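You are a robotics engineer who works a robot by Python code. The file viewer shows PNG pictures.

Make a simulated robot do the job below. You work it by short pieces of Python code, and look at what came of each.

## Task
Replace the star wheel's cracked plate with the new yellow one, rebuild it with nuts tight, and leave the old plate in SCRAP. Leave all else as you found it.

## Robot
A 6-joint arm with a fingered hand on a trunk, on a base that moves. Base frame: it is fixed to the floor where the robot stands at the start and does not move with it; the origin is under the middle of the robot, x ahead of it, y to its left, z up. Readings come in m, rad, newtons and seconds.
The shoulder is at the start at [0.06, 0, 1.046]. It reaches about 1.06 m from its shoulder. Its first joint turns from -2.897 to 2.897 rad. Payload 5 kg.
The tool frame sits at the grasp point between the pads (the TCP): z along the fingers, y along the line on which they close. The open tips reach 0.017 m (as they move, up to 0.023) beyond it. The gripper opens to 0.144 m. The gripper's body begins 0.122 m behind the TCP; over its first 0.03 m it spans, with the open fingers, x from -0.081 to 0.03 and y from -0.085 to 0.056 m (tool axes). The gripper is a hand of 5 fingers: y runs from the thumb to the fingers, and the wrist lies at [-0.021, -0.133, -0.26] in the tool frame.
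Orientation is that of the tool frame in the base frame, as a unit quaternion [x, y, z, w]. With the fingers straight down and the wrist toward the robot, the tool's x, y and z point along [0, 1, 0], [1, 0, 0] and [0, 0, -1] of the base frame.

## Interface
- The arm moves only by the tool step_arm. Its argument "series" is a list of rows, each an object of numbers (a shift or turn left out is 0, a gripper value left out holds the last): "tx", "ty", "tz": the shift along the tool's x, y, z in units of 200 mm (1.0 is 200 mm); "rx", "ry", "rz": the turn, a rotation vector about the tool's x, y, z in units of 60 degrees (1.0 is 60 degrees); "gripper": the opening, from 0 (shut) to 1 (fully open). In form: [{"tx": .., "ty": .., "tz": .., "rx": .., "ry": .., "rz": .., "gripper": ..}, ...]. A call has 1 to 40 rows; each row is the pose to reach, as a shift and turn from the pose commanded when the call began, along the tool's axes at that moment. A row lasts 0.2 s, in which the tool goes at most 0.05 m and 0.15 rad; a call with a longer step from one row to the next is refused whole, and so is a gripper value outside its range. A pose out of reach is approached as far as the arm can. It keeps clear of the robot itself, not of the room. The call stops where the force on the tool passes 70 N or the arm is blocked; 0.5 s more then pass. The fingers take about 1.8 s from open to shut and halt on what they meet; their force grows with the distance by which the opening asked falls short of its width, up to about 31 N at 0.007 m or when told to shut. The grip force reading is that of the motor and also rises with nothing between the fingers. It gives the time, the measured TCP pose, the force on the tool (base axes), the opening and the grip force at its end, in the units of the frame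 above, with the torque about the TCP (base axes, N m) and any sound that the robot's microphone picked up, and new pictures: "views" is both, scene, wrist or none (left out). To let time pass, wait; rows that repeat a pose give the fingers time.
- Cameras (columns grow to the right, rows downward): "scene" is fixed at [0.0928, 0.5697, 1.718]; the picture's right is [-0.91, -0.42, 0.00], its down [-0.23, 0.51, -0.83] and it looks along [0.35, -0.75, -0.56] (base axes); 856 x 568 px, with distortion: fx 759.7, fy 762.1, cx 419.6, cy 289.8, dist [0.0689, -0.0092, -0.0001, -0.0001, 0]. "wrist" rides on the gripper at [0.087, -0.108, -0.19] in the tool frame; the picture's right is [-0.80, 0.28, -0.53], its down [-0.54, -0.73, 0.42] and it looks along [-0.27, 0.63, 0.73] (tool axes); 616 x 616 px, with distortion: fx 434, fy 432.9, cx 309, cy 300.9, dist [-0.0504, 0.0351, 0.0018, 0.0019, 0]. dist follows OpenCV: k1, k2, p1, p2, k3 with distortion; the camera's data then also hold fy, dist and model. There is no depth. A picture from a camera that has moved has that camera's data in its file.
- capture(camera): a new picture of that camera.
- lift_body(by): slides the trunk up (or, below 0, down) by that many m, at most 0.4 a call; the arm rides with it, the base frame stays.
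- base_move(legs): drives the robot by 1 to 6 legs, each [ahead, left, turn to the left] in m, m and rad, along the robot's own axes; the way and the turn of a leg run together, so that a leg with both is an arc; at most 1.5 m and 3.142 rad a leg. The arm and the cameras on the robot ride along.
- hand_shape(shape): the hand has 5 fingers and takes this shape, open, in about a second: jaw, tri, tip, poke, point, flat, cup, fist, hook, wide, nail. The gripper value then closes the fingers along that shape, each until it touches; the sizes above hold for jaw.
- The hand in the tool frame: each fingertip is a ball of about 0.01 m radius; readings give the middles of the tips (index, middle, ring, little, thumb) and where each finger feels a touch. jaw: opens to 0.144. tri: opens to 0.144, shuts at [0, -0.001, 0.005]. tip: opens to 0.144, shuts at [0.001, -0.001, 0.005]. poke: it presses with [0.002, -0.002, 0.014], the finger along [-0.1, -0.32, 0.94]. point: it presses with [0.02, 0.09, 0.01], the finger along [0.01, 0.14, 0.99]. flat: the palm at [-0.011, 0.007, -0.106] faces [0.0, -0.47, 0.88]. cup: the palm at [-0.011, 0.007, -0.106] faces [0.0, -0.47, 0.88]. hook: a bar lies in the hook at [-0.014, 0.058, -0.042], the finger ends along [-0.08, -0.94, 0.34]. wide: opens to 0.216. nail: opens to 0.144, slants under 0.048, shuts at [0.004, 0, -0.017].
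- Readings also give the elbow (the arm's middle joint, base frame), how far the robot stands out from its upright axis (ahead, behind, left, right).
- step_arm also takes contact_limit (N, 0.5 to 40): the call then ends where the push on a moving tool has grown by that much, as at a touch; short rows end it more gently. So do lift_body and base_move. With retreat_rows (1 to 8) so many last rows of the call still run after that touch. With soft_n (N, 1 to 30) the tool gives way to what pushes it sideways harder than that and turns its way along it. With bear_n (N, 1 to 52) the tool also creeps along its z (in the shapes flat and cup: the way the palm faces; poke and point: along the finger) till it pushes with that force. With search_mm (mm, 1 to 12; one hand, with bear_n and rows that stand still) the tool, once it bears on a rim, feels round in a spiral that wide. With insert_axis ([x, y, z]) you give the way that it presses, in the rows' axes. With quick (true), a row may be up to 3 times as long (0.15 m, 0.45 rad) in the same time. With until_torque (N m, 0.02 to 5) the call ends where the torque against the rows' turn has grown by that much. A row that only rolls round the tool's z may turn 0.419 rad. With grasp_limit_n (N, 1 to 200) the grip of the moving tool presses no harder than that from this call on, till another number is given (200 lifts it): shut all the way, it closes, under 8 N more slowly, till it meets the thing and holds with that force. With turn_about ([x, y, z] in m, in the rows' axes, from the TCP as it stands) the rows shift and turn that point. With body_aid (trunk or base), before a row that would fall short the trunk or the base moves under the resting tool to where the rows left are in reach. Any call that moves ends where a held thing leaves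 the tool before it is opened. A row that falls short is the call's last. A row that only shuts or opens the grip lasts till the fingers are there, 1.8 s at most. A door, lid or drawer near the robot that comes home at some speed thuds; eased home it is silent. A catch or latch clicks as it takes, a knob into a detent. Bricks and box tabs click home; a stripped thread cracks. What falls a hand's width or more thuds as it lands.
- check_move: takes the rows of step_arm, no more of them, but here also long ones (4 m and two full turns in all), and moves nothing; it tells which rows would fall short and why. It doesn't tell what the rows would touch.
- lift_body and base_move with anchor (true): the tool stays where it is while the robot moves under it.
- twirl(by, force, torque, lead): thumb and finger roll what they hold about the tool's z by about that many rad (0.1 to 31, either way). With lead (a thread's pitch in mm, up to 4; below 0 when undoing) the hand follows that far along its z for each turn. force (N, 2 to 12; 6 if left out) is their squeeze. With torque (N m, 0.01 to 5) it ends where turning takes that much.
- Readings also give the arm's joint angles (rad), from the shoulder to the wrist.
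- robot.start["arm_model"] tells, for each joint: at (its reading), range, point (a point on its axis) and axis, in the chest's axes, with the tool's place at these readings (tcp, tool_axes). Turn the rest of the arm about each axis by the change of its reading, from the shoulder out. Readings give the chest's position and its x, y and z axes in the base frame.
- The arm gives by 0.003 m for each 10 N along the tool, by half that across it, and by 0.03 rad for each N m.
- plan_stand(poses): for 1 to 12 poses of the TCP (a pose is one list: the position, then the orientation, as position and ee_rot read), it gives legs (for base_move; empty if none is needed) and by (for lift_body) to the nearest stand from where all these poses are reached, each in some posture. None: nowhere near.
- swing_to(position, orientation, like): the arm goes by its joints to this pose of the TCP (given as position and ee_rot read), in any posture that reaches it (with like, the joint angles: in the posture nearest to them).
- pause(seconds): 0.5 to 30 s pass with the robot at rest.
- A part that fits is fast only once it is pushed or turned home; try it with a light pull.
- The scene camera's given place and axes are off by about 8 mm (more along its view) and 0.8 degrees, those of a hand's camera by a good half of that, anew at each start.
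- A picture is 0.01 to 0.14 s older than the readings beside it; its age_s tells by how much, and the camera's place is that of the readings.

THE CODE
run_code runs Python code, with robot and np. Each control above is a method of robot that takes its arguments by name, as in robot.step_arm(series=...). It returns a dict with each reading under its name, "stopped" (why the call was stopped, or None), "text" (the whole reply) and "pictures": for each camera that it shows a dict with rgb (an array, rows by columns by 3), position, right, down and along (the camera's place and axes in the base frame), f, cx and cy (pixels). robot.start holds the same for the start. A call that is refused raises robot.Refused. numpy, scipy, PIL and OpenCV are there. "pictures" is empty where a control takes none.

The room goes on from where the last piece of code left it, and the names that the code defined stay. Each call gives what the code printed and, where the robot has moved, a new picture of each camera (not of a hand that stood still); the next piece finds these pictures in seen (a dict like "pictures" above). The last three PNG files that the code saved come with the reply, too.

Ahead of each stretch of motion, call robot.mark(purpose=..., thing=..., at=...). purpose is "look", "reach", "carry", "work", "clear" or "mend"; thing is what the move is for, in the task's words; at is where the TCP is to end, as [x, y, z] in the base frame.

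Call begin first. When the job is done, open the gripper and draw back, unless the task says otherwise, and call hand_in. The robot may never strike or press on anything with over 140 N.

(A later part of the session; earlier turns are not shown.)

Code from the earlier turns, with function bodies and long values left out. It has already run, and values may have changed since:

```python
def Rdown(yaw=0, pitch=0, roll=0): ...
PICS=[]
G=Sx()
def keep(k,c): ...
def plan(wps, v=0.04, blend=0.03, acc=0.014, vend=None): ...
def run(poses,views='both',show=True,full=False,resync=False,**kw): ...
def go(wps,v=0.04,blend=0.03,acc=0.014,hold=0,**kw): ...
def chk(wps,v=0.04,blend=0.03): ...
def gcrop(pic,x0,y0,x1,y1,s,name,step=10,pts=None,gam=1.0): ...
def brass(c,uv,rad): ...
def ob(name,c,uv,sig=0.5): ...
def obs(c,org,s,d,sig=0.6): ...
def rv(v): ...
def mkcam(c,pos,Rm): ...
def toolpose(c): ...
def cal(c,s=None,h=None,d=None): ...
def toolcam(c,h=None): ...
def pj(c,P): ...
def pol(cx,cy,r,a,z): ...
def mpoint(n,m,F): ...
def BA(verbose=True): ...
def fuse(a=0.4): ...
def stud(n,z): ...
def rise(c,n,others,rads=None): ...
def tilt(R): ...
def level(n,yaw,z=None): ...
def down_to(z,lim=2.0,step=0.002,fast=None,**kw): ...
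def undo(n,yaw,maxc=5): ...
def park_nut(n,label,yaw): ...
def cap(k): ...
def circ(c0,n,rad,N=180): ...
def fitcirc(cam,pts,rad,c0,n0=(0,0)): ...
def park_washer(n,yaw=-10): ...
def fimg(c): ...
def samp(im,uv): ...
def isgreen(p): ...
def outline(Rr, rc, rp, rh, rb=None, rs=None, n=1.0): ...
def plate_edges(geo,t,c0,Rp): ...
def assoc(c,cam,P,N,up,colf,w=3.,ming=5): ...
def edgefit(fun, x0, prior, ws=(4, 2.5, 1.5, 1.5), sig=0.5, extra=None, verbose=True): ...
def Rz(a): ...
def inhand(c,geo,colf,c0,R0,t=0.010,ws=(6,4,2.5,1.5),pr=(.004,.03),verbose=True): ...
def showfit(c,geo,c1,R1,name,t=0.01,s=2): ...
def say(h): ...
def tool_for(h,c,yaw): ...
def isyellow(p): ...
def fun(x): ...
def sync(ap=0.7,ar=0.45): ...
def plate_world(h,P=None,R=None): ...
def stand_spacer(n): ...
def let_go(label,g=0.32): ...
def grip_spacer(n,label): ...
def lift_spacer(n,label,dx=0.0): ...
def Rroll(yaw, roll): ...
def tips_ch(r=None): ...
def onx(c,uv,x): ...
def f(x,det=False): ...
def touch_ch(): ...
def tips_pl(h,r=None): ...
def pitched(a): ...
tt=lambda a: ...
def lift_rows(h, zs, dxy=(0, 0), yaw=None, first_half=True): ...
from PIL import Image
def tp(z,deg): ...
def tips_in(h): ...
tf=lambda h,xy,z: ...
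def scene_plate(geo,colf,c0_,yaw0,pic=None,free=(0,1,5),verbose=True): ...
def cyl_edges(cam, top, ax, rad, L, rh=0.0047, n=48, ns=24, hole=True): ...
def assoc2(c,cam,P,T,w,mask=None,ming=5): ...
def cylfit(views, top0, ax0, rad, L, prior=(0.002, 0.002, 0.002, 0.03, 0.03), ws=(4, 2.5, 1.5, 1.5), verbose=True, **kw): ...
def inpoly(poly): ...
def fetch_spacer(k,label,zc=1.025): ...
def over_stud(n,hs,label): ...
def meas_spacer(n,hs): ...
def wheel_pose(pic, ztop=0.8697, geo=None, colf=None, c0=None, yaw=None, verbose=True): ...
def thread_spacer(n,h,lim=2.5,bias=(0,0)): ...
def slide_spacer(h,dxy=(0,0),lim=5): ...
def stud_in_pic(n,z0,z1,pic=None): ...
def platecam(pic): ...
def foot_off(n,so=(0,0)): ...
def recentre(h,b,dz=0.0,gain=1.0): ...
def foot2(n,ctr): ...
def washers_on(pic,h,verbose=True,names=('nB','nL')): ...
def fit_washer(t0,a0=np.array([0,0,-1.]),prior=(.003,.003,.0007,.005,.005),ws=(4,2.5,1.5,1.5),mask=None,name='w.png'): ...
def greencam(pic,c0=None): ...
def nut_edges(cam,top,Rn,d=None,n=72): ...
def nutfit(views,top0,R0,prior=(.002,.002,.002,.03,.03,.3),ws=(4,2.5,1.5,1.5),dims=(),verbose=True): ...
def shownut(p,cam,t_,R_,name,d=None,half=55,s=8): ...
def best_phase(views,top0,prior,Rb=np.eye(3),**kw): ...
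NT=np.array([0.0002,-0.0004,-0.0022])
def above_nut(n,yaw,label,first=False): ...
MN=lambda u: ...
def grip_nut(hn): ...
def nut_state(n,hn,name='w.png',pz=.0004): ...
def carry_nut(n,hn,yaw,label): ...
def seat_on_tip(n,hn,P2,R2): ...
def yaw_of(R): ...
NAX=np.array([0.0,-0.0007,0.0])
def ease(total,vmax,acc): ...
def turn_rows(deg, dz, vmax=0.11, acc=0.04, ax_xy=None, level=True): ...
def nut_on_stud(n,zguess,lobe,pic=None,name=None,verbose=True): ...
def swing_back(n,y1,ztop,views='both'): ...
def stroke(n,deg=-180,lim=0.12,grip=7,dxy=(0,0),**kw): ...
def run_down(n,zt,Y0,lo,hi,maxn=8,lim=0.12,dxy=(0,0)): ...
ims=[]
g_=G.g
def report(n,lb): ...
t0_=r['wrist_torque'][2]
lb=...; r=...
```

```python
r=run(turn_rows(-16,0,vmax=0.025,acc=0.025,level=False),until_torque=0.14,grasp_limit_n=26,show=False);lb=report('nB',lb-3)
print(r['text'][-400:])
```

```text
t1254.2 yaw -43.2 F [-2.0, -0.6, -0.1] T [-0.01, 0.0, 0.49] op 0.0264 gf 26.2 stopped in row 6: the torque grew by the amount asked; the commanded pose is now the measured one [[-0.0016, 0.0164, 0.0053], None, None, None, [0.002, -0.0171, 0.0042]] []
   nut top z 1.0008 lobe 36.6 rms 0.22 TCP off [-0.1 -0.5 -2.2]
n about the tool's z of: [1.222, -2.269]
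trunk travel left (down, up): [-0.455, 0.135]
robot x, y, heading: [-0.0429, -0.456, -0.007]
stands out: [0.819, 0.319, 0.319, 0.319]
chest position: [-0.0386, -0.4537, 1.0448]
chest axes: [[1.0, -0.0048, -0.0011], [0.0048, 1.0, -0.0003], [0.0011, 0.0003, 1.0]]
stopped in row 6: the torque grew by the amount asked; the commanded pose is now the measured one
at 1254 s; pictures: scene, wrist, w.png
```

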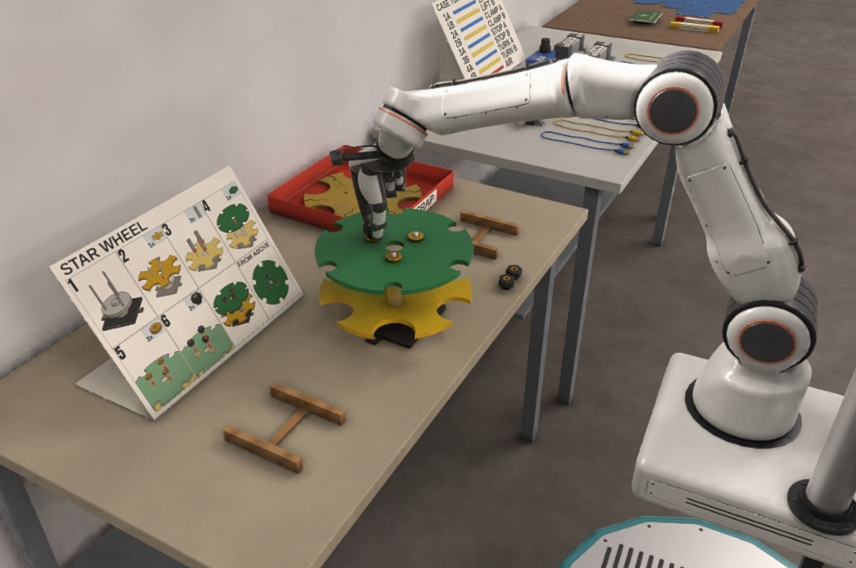

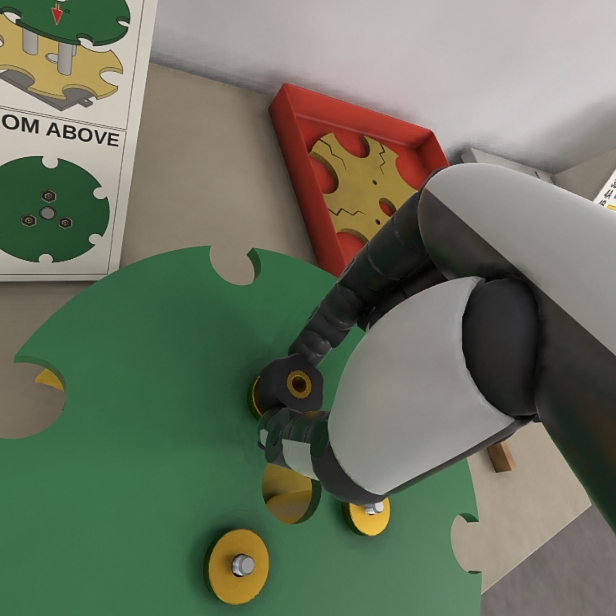

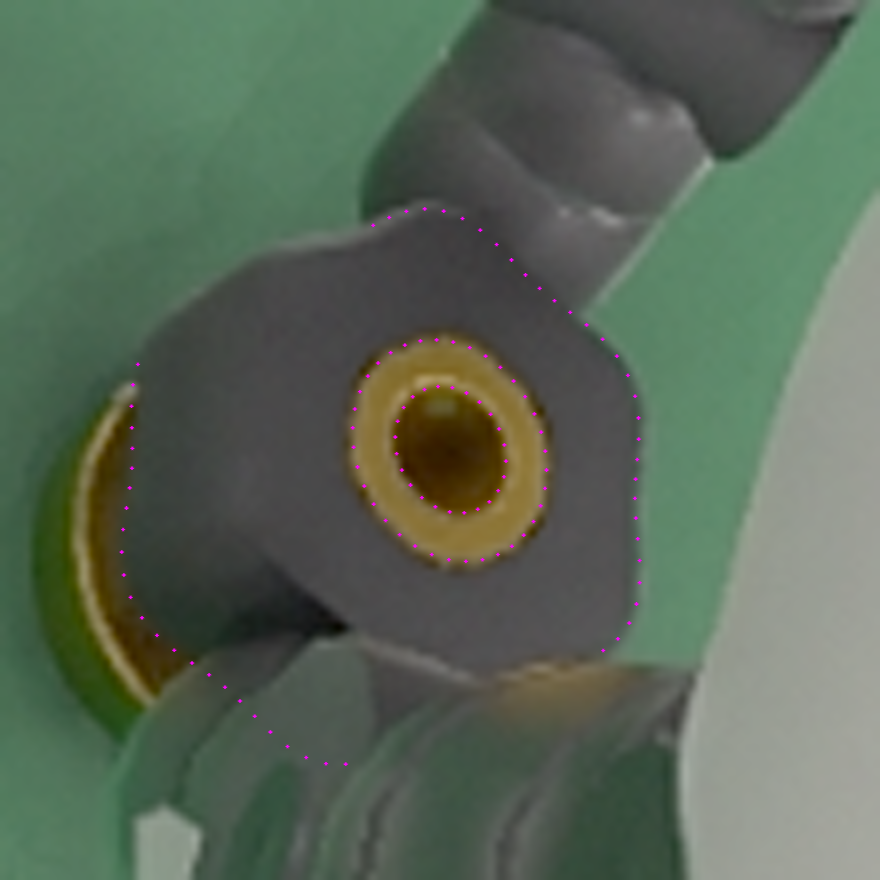

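```python
def release_nut(label):
    robot.mark(purpose='clear',thing=label,at=[float(v) for v in G.P+[0,0,0.04]])
    r=run([(G.P,G.R,0.34)],views='wrist',show=False);G.P,G.R=toolpose(G.wrist);return r
release_nut('first nut');nut_on_stud('nB',1.001,36.6)
hn=above_nut('nL',-15,'second nut')
if np.linalg.norm((hn[0]-NT)[:2])<0.004:
    hn=grip_nut(hn)
    if hn is not None and G.r['grip_force']>4:
        hn,P2,R2=carry_nut('nL',hn,70,'second nut')
```

```text
nut top z 1.0010 lobe 34.4 rms 0.21 TCP off [ 0.2 -0.6 -2.2]
t1260.1 P [ 0.5073 -0.7099  0.8518] dP(mm) [0.9 1.8 0.3] dR(mrad) [ 0.8 -4.4 -2. ] F [-0.5, 0.2, -0.5] T [0.02, 0.06, 0.02] op 0.0502 gf 0.0 stop None
    {"joints allow a turn about the tool's z of": [0.0, -1.92]}
n [111] rms 0.213 top [-1.53 -2.13 28.22] axis [ 0.001  0.002 -1.   ] lobe deg 32.8 sd [ 0.16  0.21  0.42  3.68  3.74 16.17] {}
lobe minus yaw -2.8 to go [-1.7 -1.7 30.4]
t1261.9 P [ 0.5044 -0.7134  0.82  ] dP(mm) [-0.7 -1.3 -1.5] dR(mrad) [ 1.1 -2.5 -1.7] F [0.3, 0.9, 0.1] T [0.04, -0.01, 0.02] op 0.0502 gf 0.1 stop None
    {"joints allow a turn about the tool's z of": [0.175, -1.92]}
t1264.0 P [ 0.5057 -0.7133  0.8202] dP(mm) [ 1.1 -0.3 -0.3] dR(mrad) [ 0.6 -1.3 -0.9] F [0.0, 0.3, 0.2] T [-0.03, -0.01, 0.01] op 0.0263 gf 7.2 stop None
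    {'mean force': [-0.02, -0.08, 0.18], 'touch': [[-0.0002, 0.0153, 0.0068], None, None, None, [-0.0005, -0.0173, 0.0037]], "joints allow a turn about the tool's z of": [0.175, -1.92]}
n [93] rms 0.288 top [ 1.01 -1.48 -3.67] axis [ 0.014 -0.007 -1.   ] lobe deg 34.1 sd [ 0.17  0.23  0.39  8.21  7.18 23.19] {}
t1270.1 P [ 0.6491 -0.4727  1.0101] dP(mm) [-0.1  0.6  0.6] dR(mrad) [ 2.7  3.6 -2.6] F [0.5, -0.1, -0.4] T [0.0, -0.02, 0.03] op 0.0263 gf 7.0 stop None
    {'touch': [[0.0001, 0.0148, 0.0065], None, None, None, [-0.0005, -0.0167, 0.0034]], "joints allow a turn about the tool's z of": [3.491, -0.698]}
n [90] rms 0.180 top [ 0.75 -1.26 -3.53] axis [ 0.002 -0.024 -1.   ] lobe deg 30.2 sd [ 0.16  0.21  0.35 11.88  9.41 20.61] {}
green seen at [-0.43  0.23 -0.03] rot [ 0.8 -0.  -5.6]
foot by pose [-0.76  1.36  4.37] by plate [-0.58  1.03  4.36] axis [-0.005 -0.023  1.   ]
at 1270 s; pictures: scene, wrist, w.png
```

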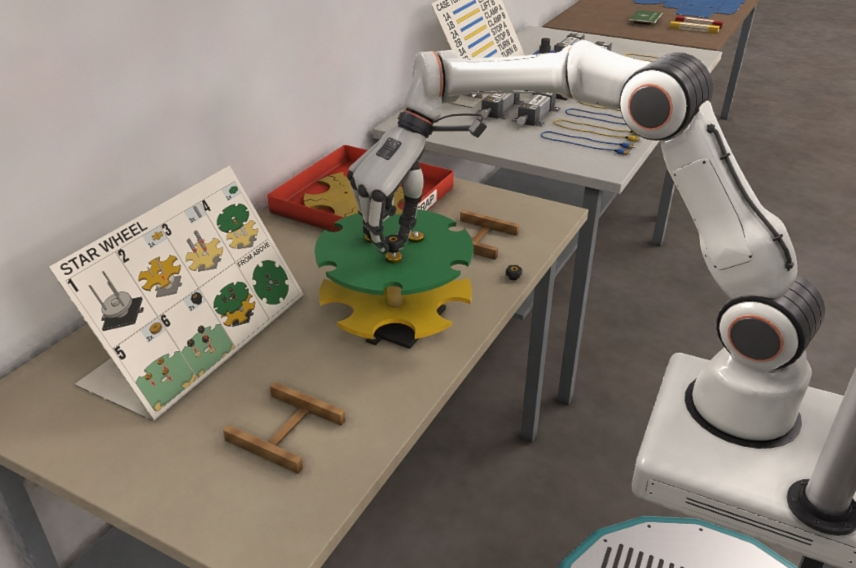

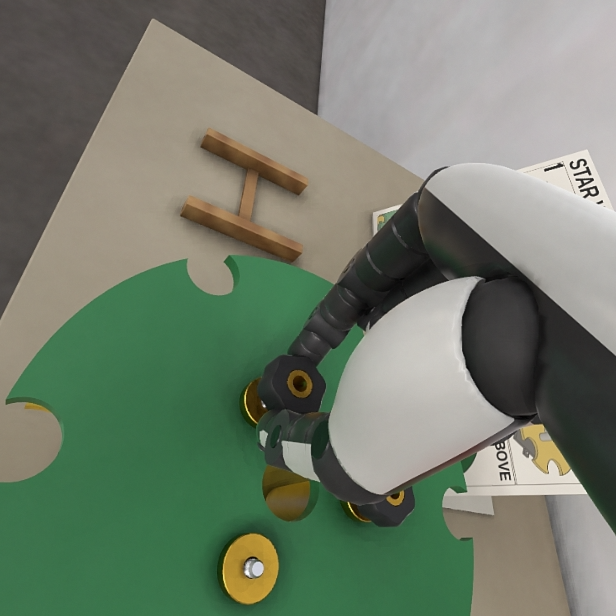

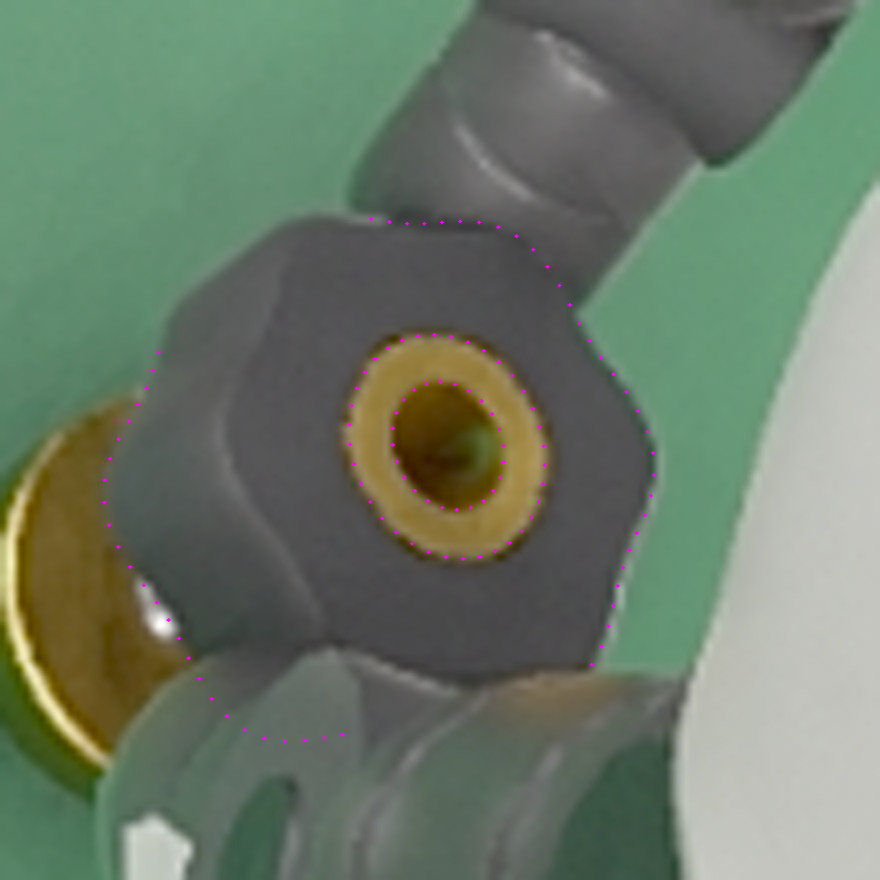

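```python
print(G.P,G.Pa,G.g,yaw_of(G.R))
```

```text
[ 0.6486 -0.4728  1.0099] [ 0.6484 -0.4726  1.01  ] 0.0 69.9332602118915
at 1270 s; pictures: none, as the robot has not moved
```

```python
hn,P2,R2=seat_on_tip('nL',hn,P2,R2)
print(G.r['stopped'],G.r['ft_force'],G.Pa)
```

```text
t1272.1 P [ 0.6493 -0.4747  1.0023] dP(mm) [0. 0. 0.] dR(mrad) [0. 0. 0.] F [0.8, 0.5, -1.3] T [-0.01, 0.0, 0.03] op 0.0265 gf 7.4 stop stopped in row 7: the force on the tool changed by as much as was asked; the commanded pose now lies on the row's line, as far along as the tool got
    {'touch': [[-0.0005, 0.0156, 0.0065], None, None, None, [-0.0008, -0.0159, 0.0038]], "joints allow a turn about the tool's z of": [3.491, -0.698], 'stopped in row 7': "the force on the tool changed by as much as was asked; the commanded pose now lies on the row's line, as far along as the tool got"}
n [87] rms 0.139 top [ 0.8  -0.85 -3.54] axis [-0.01  -0.027 -1.   ] lobe deg 29.4 sd [ 0.16  0.2   0.34 11.84  8.85 19.67] {}
green seen at [ 0.27 -0.18 -0.31] rot [ 1.   0.  -5.4]
foot by pose [-0.01  0.35 -2.54] by plate [-0.52  0.43 -2.27] axis [ 0.004 -0.029  1.   ]
stopped in row 7: the force on the tool changed by as much as was asked; the commanded pose now lies on the row's line, as far along as the tool got [0.8, 0.5, -1.3] [ 0.6493 -0.4741  1.0031]
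at 1272 s; pictures: scene, wrist, w.png
```

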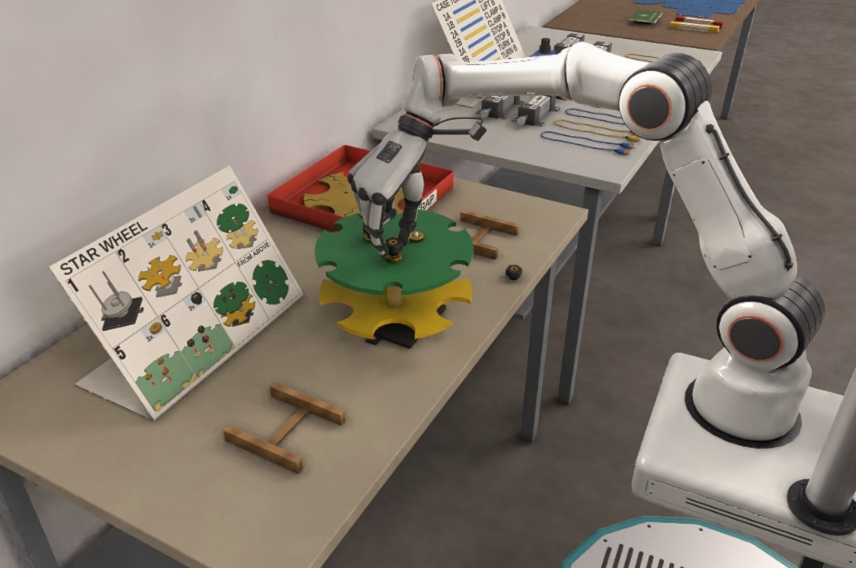

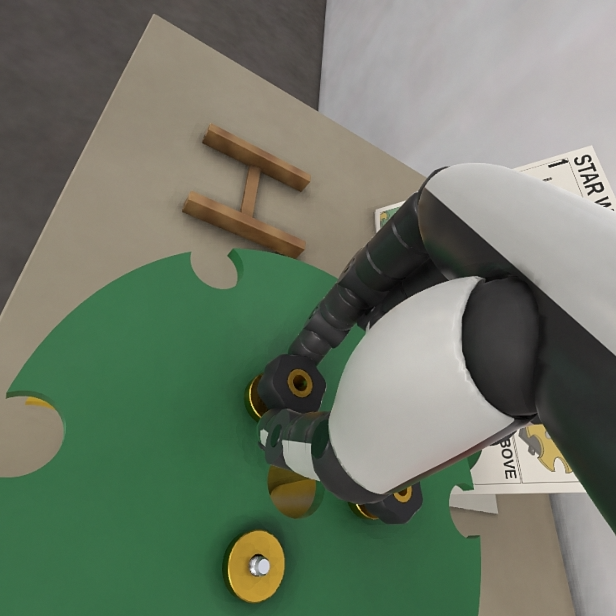

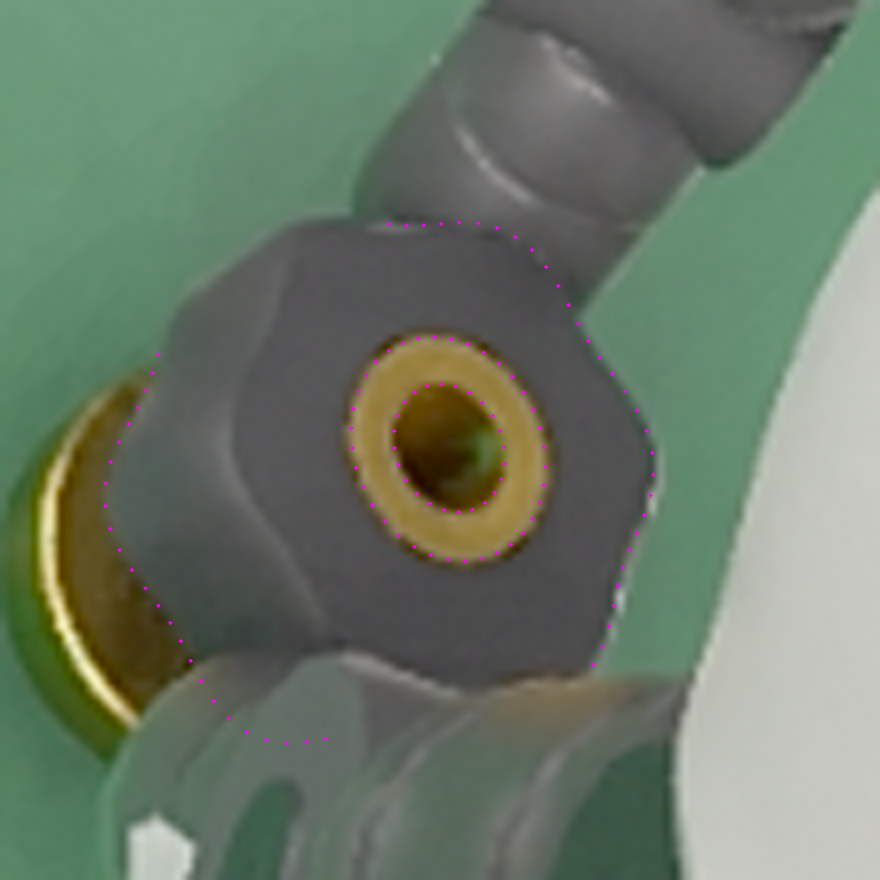

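```python
n='nL'
robot.mark(purpose='work',thing='second nut',at=[float(v) for v in stud(n,0.999)])
r=run(turn_rows(-180,-0.0006,ax_xy=stud(n,0)[:2]),bear_n=3)
G.P[2]=r['position'][2]-0.0008
G.Pa,G.Ra=toolpose(G.wrist)
print(G.P,G.Pa,yaw_of(G.Ra))
hn,P2,R2=nut_state(n,hn,pz=.001)
```

```text
t1278.8 P [ 0.6471 -0.4748  1.002 ] dP(mm) [-0.8  0.1 -0.5] dR(mrad) [-7.  -4.9  1.5] F [-1.7, 1.0, 3.0] T [0.05, 0.02, 0.06] op 0.0275 gf 7.0 stop None
    {'touch': [[-0.0002, 0.0154, 0.0067], None, None, None, [-0.0001, -0.0159, 0.0036]], "joints allow a turn about the tool's z of": [0.349, -1.745]}
[ 0.6479 -0.4749  1.0012] [ 0.6472 -0.4746  1.0018] -109.9579178347169
n [87] rms 0.145 top [ 0.67 -0.92 -4.32] axis [ 0.002 -0.019 -1.   ] lobe deg 28.2 sd [ 0.24  0.32  0.54 12.24  8.7  18.48] {}
green seen at [-0.24  0.38  0.15] rot [ 1.3  1.7 -7.5]
foot by pose [-0.16 -0.27 -3.05] by plate [-0.26 -0.79 -3.3 ] axis [0.002 0.025 1.   ]
at 1279 s; pictures: scene, wrist, w.png
```

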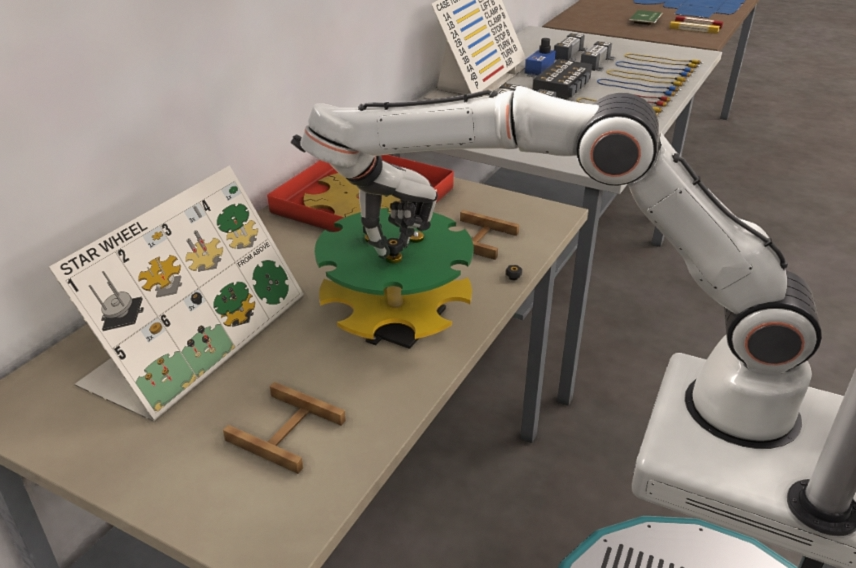

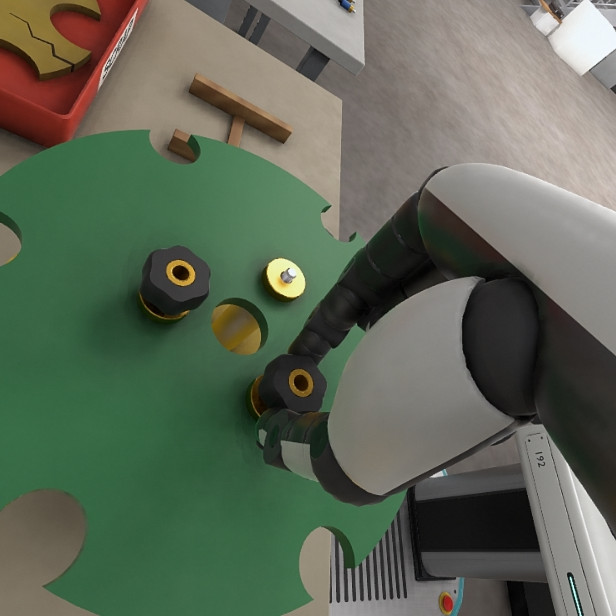

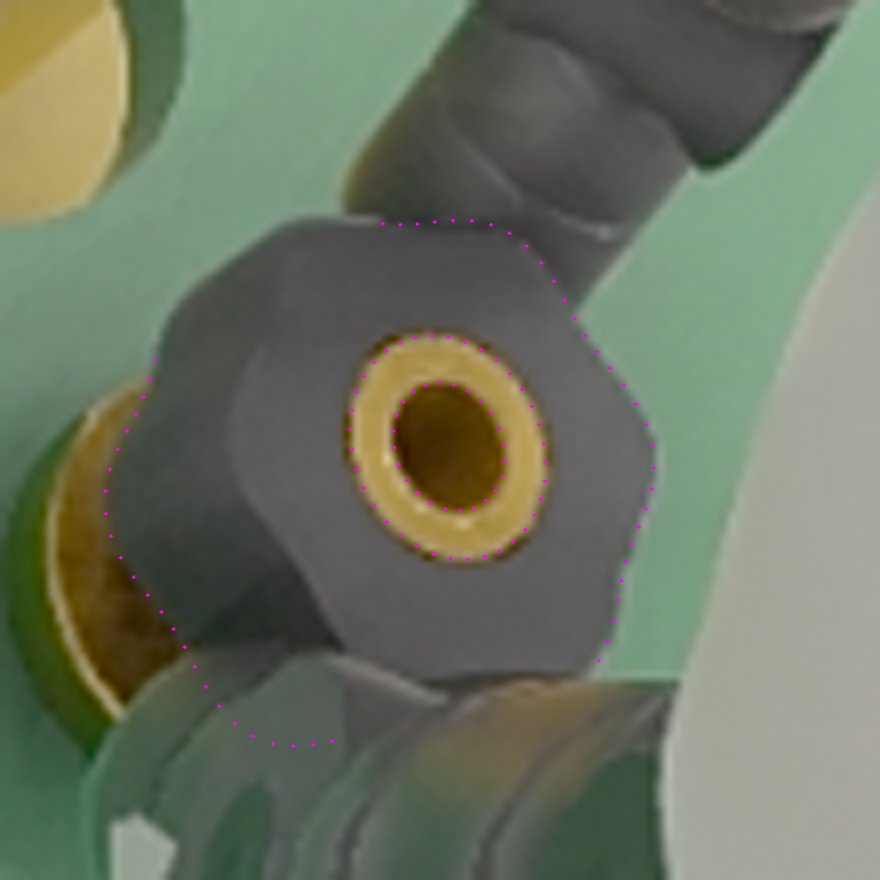

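```python
Pp=G.P.copy()
r=run([(Pp+[0,0,0.0028],G.R)]*3)
G.Pa,G.Ra=toolpose(G.wrist)
print(G.P,G.Pa)
hn,P2,R2=nut_state(n,hn,pz=.001)
```

```text
t1279.5 P [ 0.6471 -0.4749  1.0024] dP(mm) [-0.8  0.  -1.6] dR(mrad) [-6.6 -2.9  3.5] F [-2.7, 2.4, -0.1] T [0.04, 0.06, 0.01] op 0.0275 gf 6.6 stop None
    {'mean force': [-2.54, 1.52, -1.4], 'touch': [[0.0004, 0.0153, 0.0058], None, None, None, [0.0001, -0.0157, 0.0042]], "joints allow a turn about the tool's z of": [0.349, -1.745]}
[ 0.6479 -0.4749  1.004 ] [ 0.6468 -0.4745  1.0021]
n [86] rms 0.177 top [ 0.58 -1.03 -3.88] axis [-0.004 -0.016 -1.   ] lobe deg 27.7 sd [ 0.26  0.34  0.59 12.33  9.4  20.38] {}
green seen at [-0.51  0.67  0.11] rot [ 1.   0.8 -7. ]
foot by pose [-0.44  0.02 -3.22] by plate [-0.23 -0.78 -3.39] axis [-0.002  0.023  1.   ]
at 1280 s; pictures: scene, wrist, w.png
```

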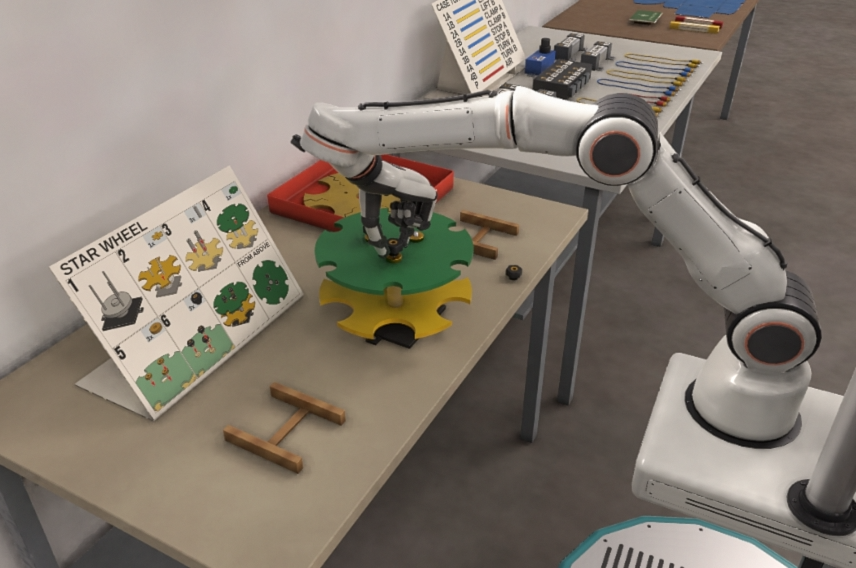

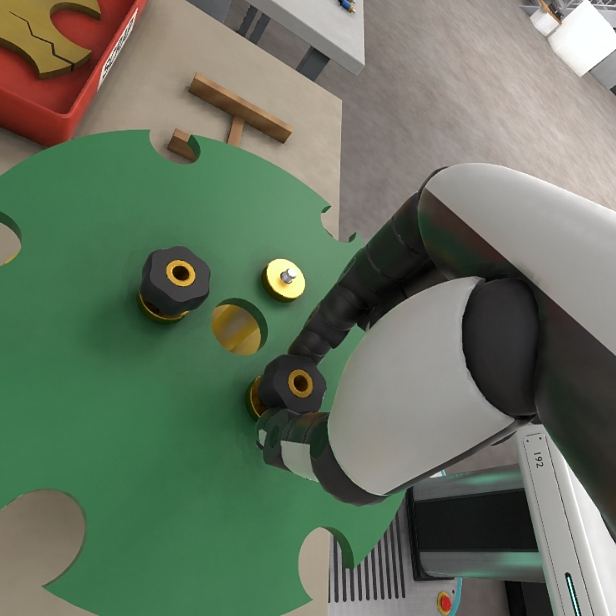

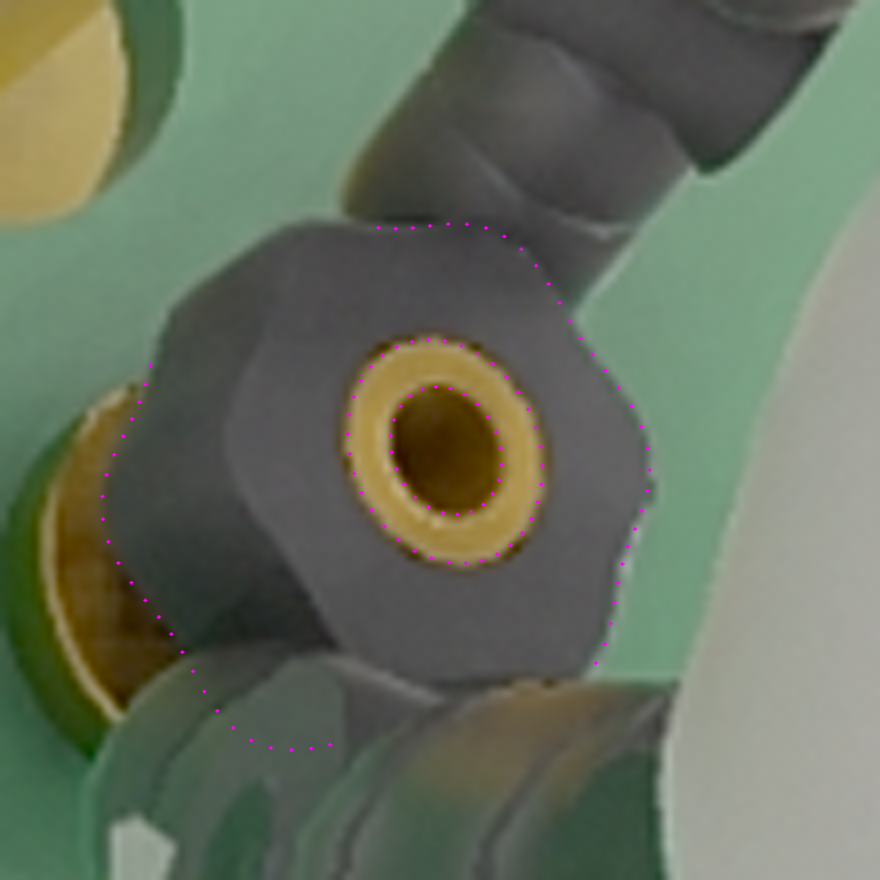

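```python
zt,Y0=run_down(n,1.0058,72,66,84,maxn=3,dxy=np.array([-0.0005,0.0002]))
print(zt,Y0)
```

```text
nut top z 1.0057 lobe 11.3 rms 0.28 TCP off [-0.3 -0.3 -3.5]
t1292.8 yaw -107.8 z 1.0016 F [0.4, -1.0, -0.6] T [-0.01, -0.04, 0.02] op 0.0288 gf 7.0 None {}
   nut top z 1.0050 lobe 12.8 rms 0.25 TCP off [-0.9 -0.1 -2. ]
t1305.9 yaw -107.7 z 1.0025 F [-0.7, -1.2, 2.4] T [-0.06, 0.02, 0.02] op 0.0243 gf 6.8 None {}
   nut top z 1.0043 lobe 14.0 rms 0.27 TCP off [ 0.1 -0.1 -2. ]
t1319.3 yaw -107.0 z 1.0009 F [-0.8, -0.8, -0.1] T [-0.07, 0.02, 0.06] op 0.0249 gf 7.3 None {}
1.0037597197236894 74.04096354819708
at 1319 s; pictures: scene, wrist, w.png
```

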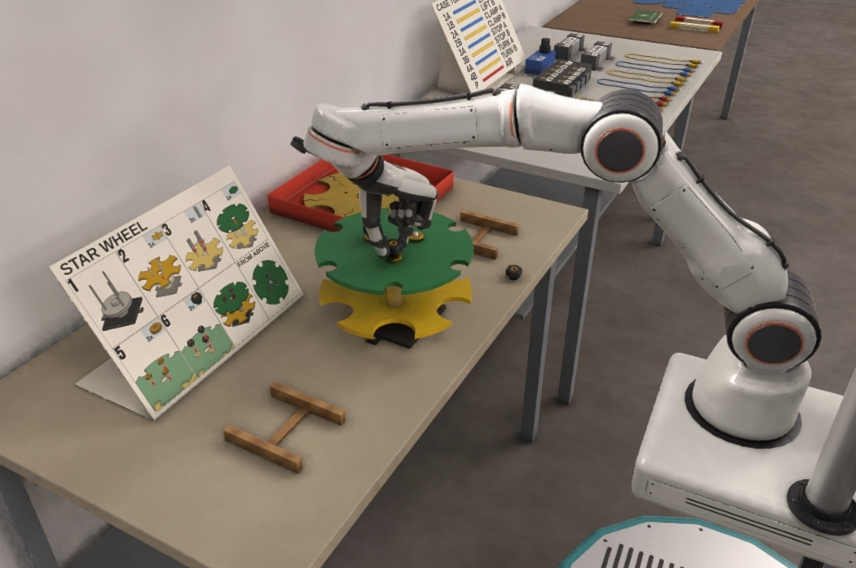

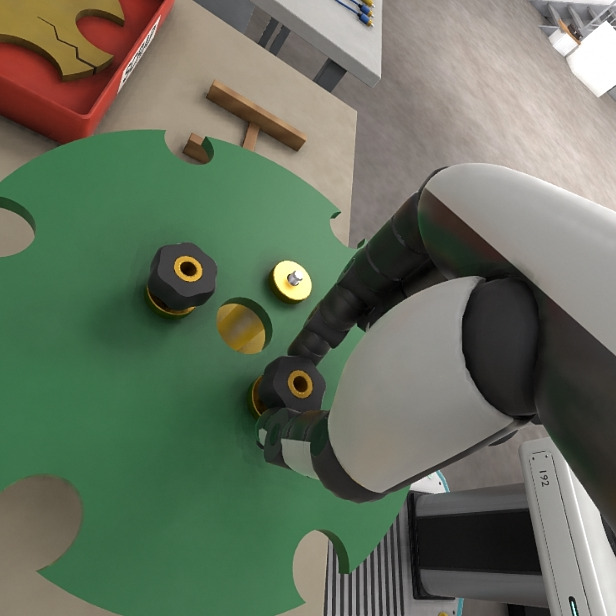

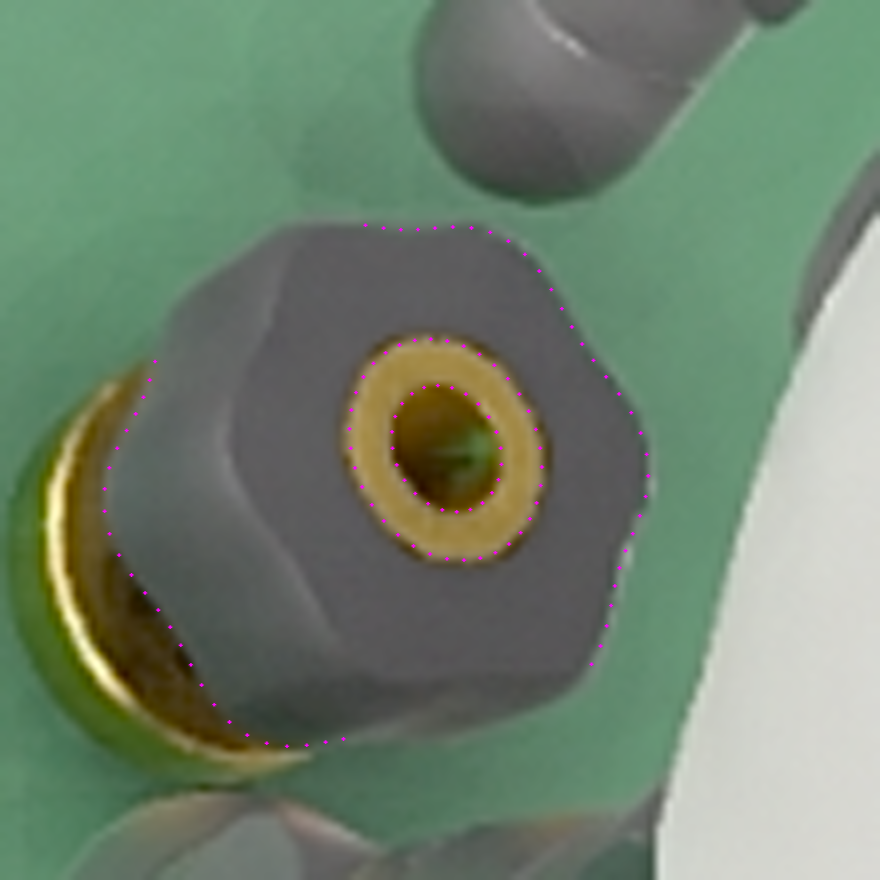

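```python
zt,Y0=run_down(n,zt,Y0,66,86,maxn=7,dxy=np.array([-0.0005,0.0002]))
print(zt,Y0)
lb=report(n,yaw_of(G.R)+3)
```

```text
nut top z 1.0037 lobe 15.6 rms 0.28 TCP off [-0.5  0.5 -2.7]
t1332.6 yaw -106.0 z 1.0016 F [-2.2, 0.8, 0.4] T [0.02, 0.0, 0.05] op 0.0255 gf 6.8 None {}
   nut top z 1.0031 lobe 16.1 rms 0.28 TCP off [ 0.4  0.2 -2. ]
t1346.1 yaw -104.0 z 1.0004 F [-0.5, 1.6, -0.5] T [0.03, -0.04, 0.0] op 0.0243 gf 7.5 None {}
   nut top z 1.0025 lobe 19.2 rms 0.28 TCP off [ 0.2 -0.2 -2.5]
t1359.8 yaw -103.9 z 0.9991 F [-0.7, 0.4, -0.1] T [-0.02, 0.01, -0.01] op 0.0263 gf 7.2 None {}
   nut top z 1.0018 lobe 20.2 rms 0.27 TCP off [-0.1 -0.5 -1.9]
t1373.7 yaw -100.8 z 0.9999 F [0.5, 0.5, 0.0] T [0.0, -0.02, 0.05] op 0.0262 gf 6.7 None {}
   nut top z 1.0013 lobe 22.5 rms 0.27 TCP off [-0.2 -0.3 -1.9]
t1384.8 yaw -18.8 z 0.9989 F [-1.3, -1.8, 0.9] T [0.02, 0.01, 0.18] op 0.0229 gf 6.9 stopped in row 18: the torque grew by the amount asked; the commanded pose is now the measured one {}
1.0012733209847364 80.18182487087353
t1384.8 yaw -18.8 F [-1.3, -1.8, 0.9] T [0.02, 0.01, 0.18] op 0.0229 gf 6.9 stopped in row 18: the torque grew by the amount asked; the commanded pose is now the measured one [[-0.0005, 0.0151, 0.0059], None, None, None, [-0.0001, -0.0169, 0.0051]] []
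   nut top z 1.0010 lobe 54.4 rms 0.26 TCP off [ 0.3  0.6 -2. ]
at 1385 s; pictures: scene, wrist, w.png
```

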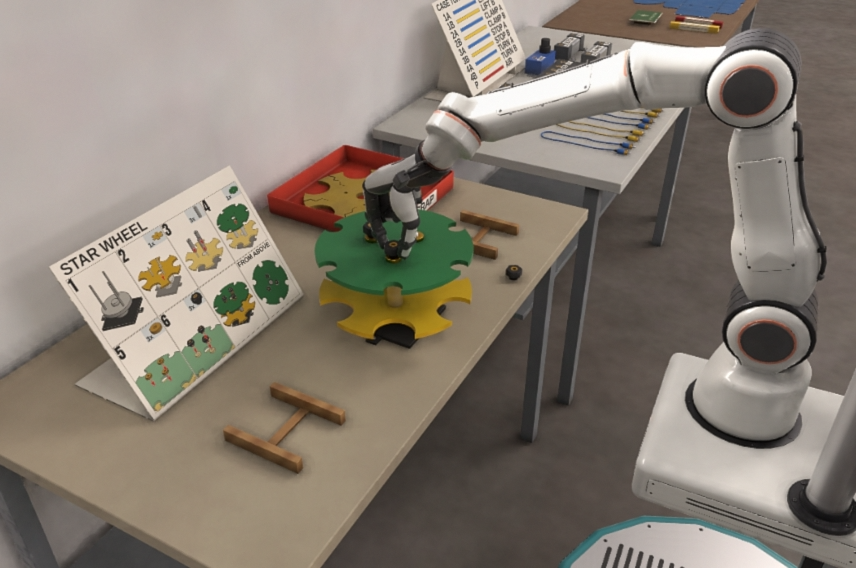

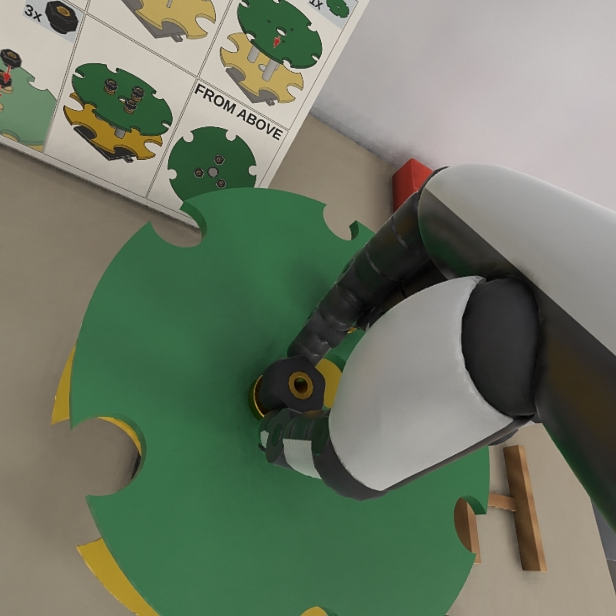

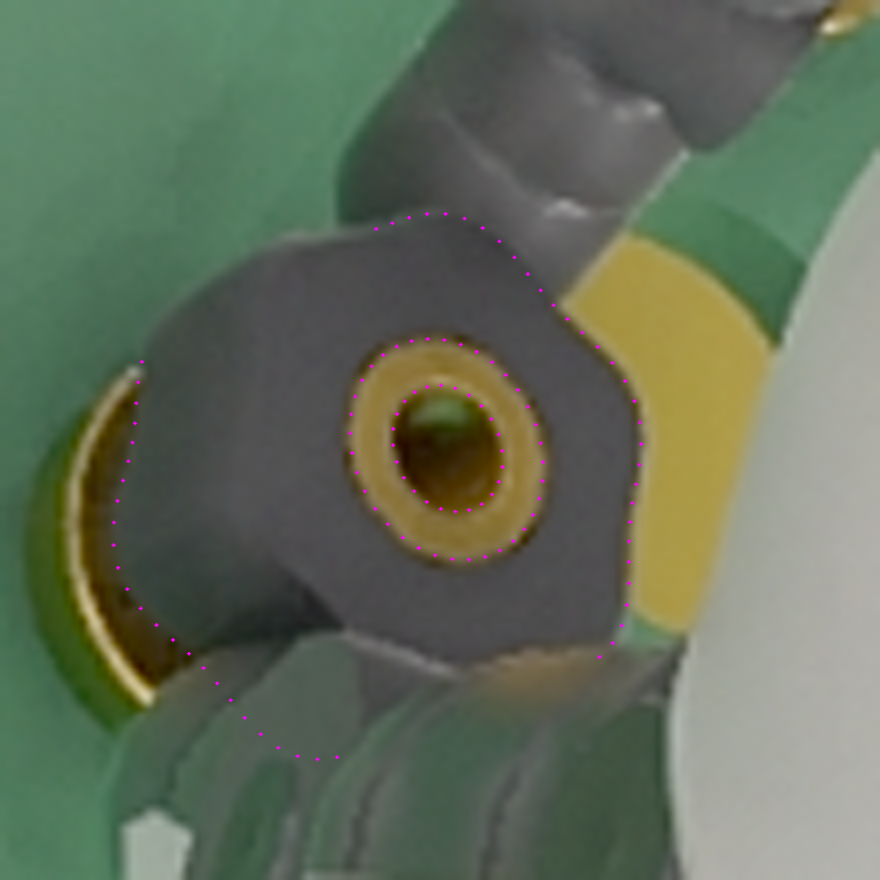

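```python
r=run([(G.P,G.R,0.0)]*5,grasp_limit_n=25,views=None)
Tz=r['wrist_torque'][2]
r=run(turn_rows(-45,0,vmax=0.025,acc=0.025,level=False),until_torque=float(np.clip(0.5-Tz,0.25,0.45)))
lb=report(n,-5.6-26)
```

```text
t1385.8 P [ 0.6489 -0.4735  0.9987] dP(mm) [ 0.   0.2 -0.2] dR(mrad) [-0.5 -2.8 -0. ] F [-1.8, -1.8, 0.5] T [0.0, -0.04, 0.23] op 0.0218 gf 24.9 stop None
    {'mean force': [-1.72, -1.85, 0.06], 'touch': [[-0.0016, 0.0166, 0.0064], None, None, None, [0.0, -0.0171, 0.0042]], "joints allow a turn about the tool's z of": [1.92, -0.175]}
t1392.1 P [ 0.6483 -0.4753  0.9987] dP(mm) [0. 0. 0.] dR(mrad) [0. 0. 0.] F [-1.5, -2.3, 0.5] T [-0.02, -0.03, 0.49] op 0.0223 gf 24.7 stop stopped in row 19: the torque grew by the amount asked; the commanded pose is now the measured one
    {'touch': [[-0.0011, 0.0158, 0.0065], None, None, None, [0.0012, -0.0174, 0.0029]], "joints allow a turn about the tool's z of": [1.571, -0.524], 'stopped in row 19': 'the torque grew by the amount asked; the commanded pose is now the measured one'}
t1392.1 yaw -41.9 F [-1.5, -2.3, 0.5] T [-0.02, -0.03, 0.49] op 0.0223 gf 24.7 stopped in row 19: the torque grew by the amount asked; the commanded pose is now the measured one [[-0.0011, 0.0158, 0.0065], None, None, None, [0.0012, -0.0174, 0.0029]] []
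   nut top z 1.0014 lobe 32.6 rms 0.28 TCP off [ 0.  -0.3 -2.6]
at 1392 s; pictures: scene, wrist, w.png
```

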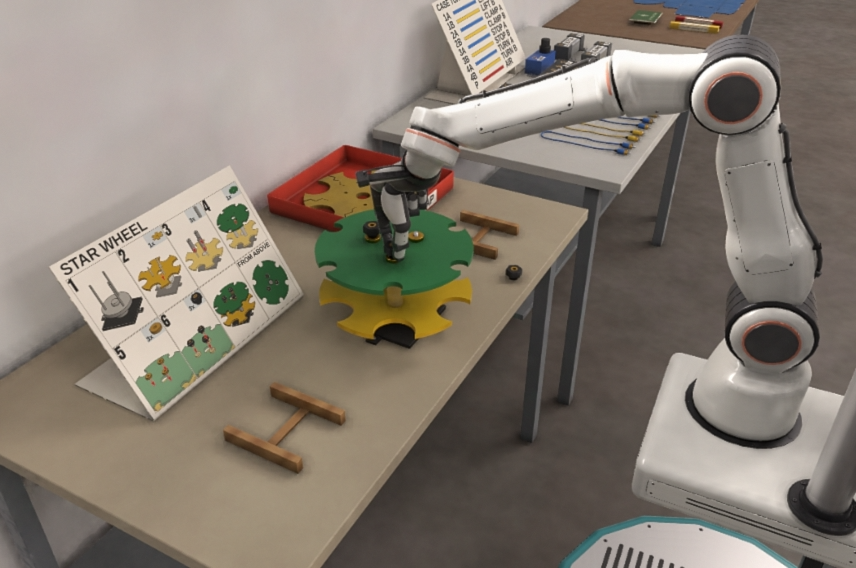

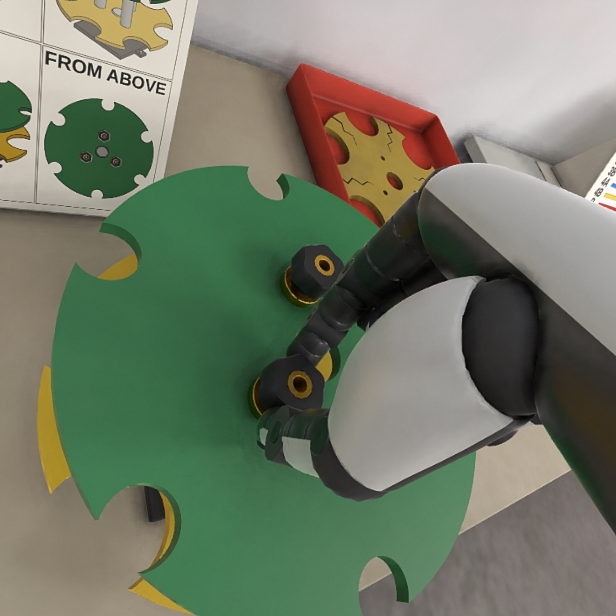

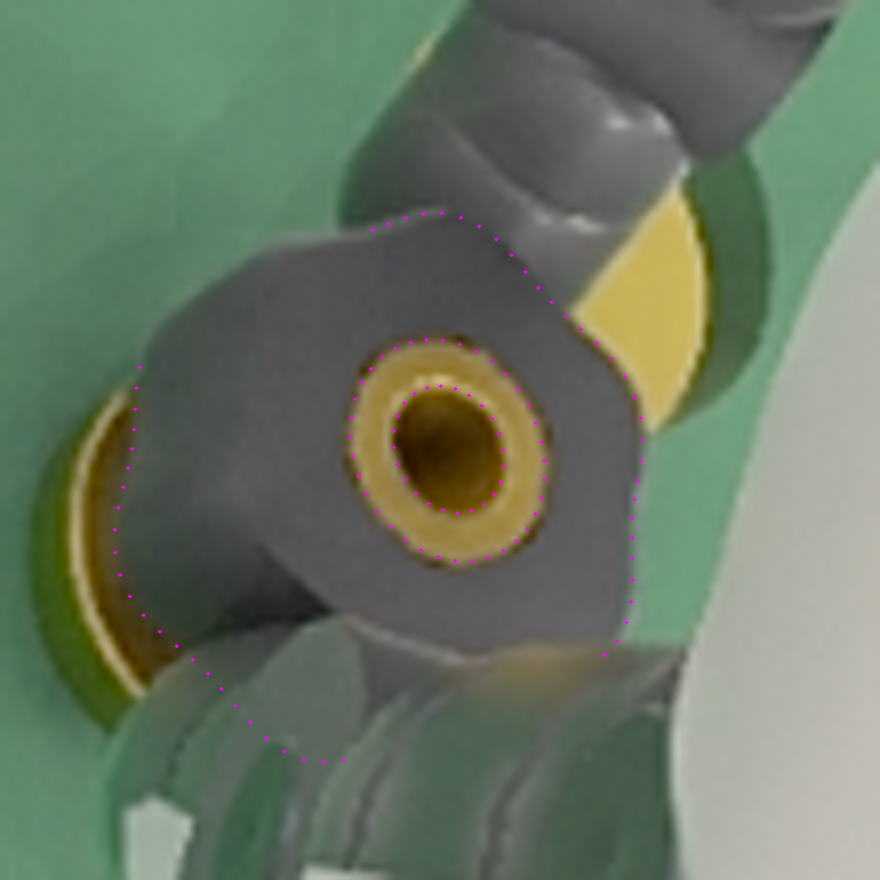

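```python
release_nut('second nut')
print(nut_on_stud('nL',1.001,-27,name='w0.png'))
hn=above_nut('nR',28,'third nut')
```

```text
nut top z 1.0016 lobe 32.5 rms 0.24 TCP off [ 0.4  0.1 -2.9]
(np.float64(1.0015578830226828), np.float64(32.463061758868434), array([ 0.0004,  0.0001, -0.0029]))
t1397.8 P [ 0.5034 -0.7533  0.8516] dP(mm) [-1.3 -0.   0.1] dR(mrad) [ 3.8  2.4 -2.9] F [-0.6, 0.0, -0.3] T [0.01, 0.04, -0.01] op 0.0485 gf 0.0 stop None
    {"joints allow a turn about the tool's z of": [0.873, -1.047]}
n [115] rms 0.198 top [-0.6  -0.34 27.42] axis [ 0.003 -0.002 -1.   ] lobe deg 28.9 sd [ 0.15  0.2   0.39  3.67  3.66 13.44] {}
lobe minus yaw 1.0 to go [-0.8  0.1 29.6]
at 1398 s; pictures: scene, wrist, w0.png, w.png
```

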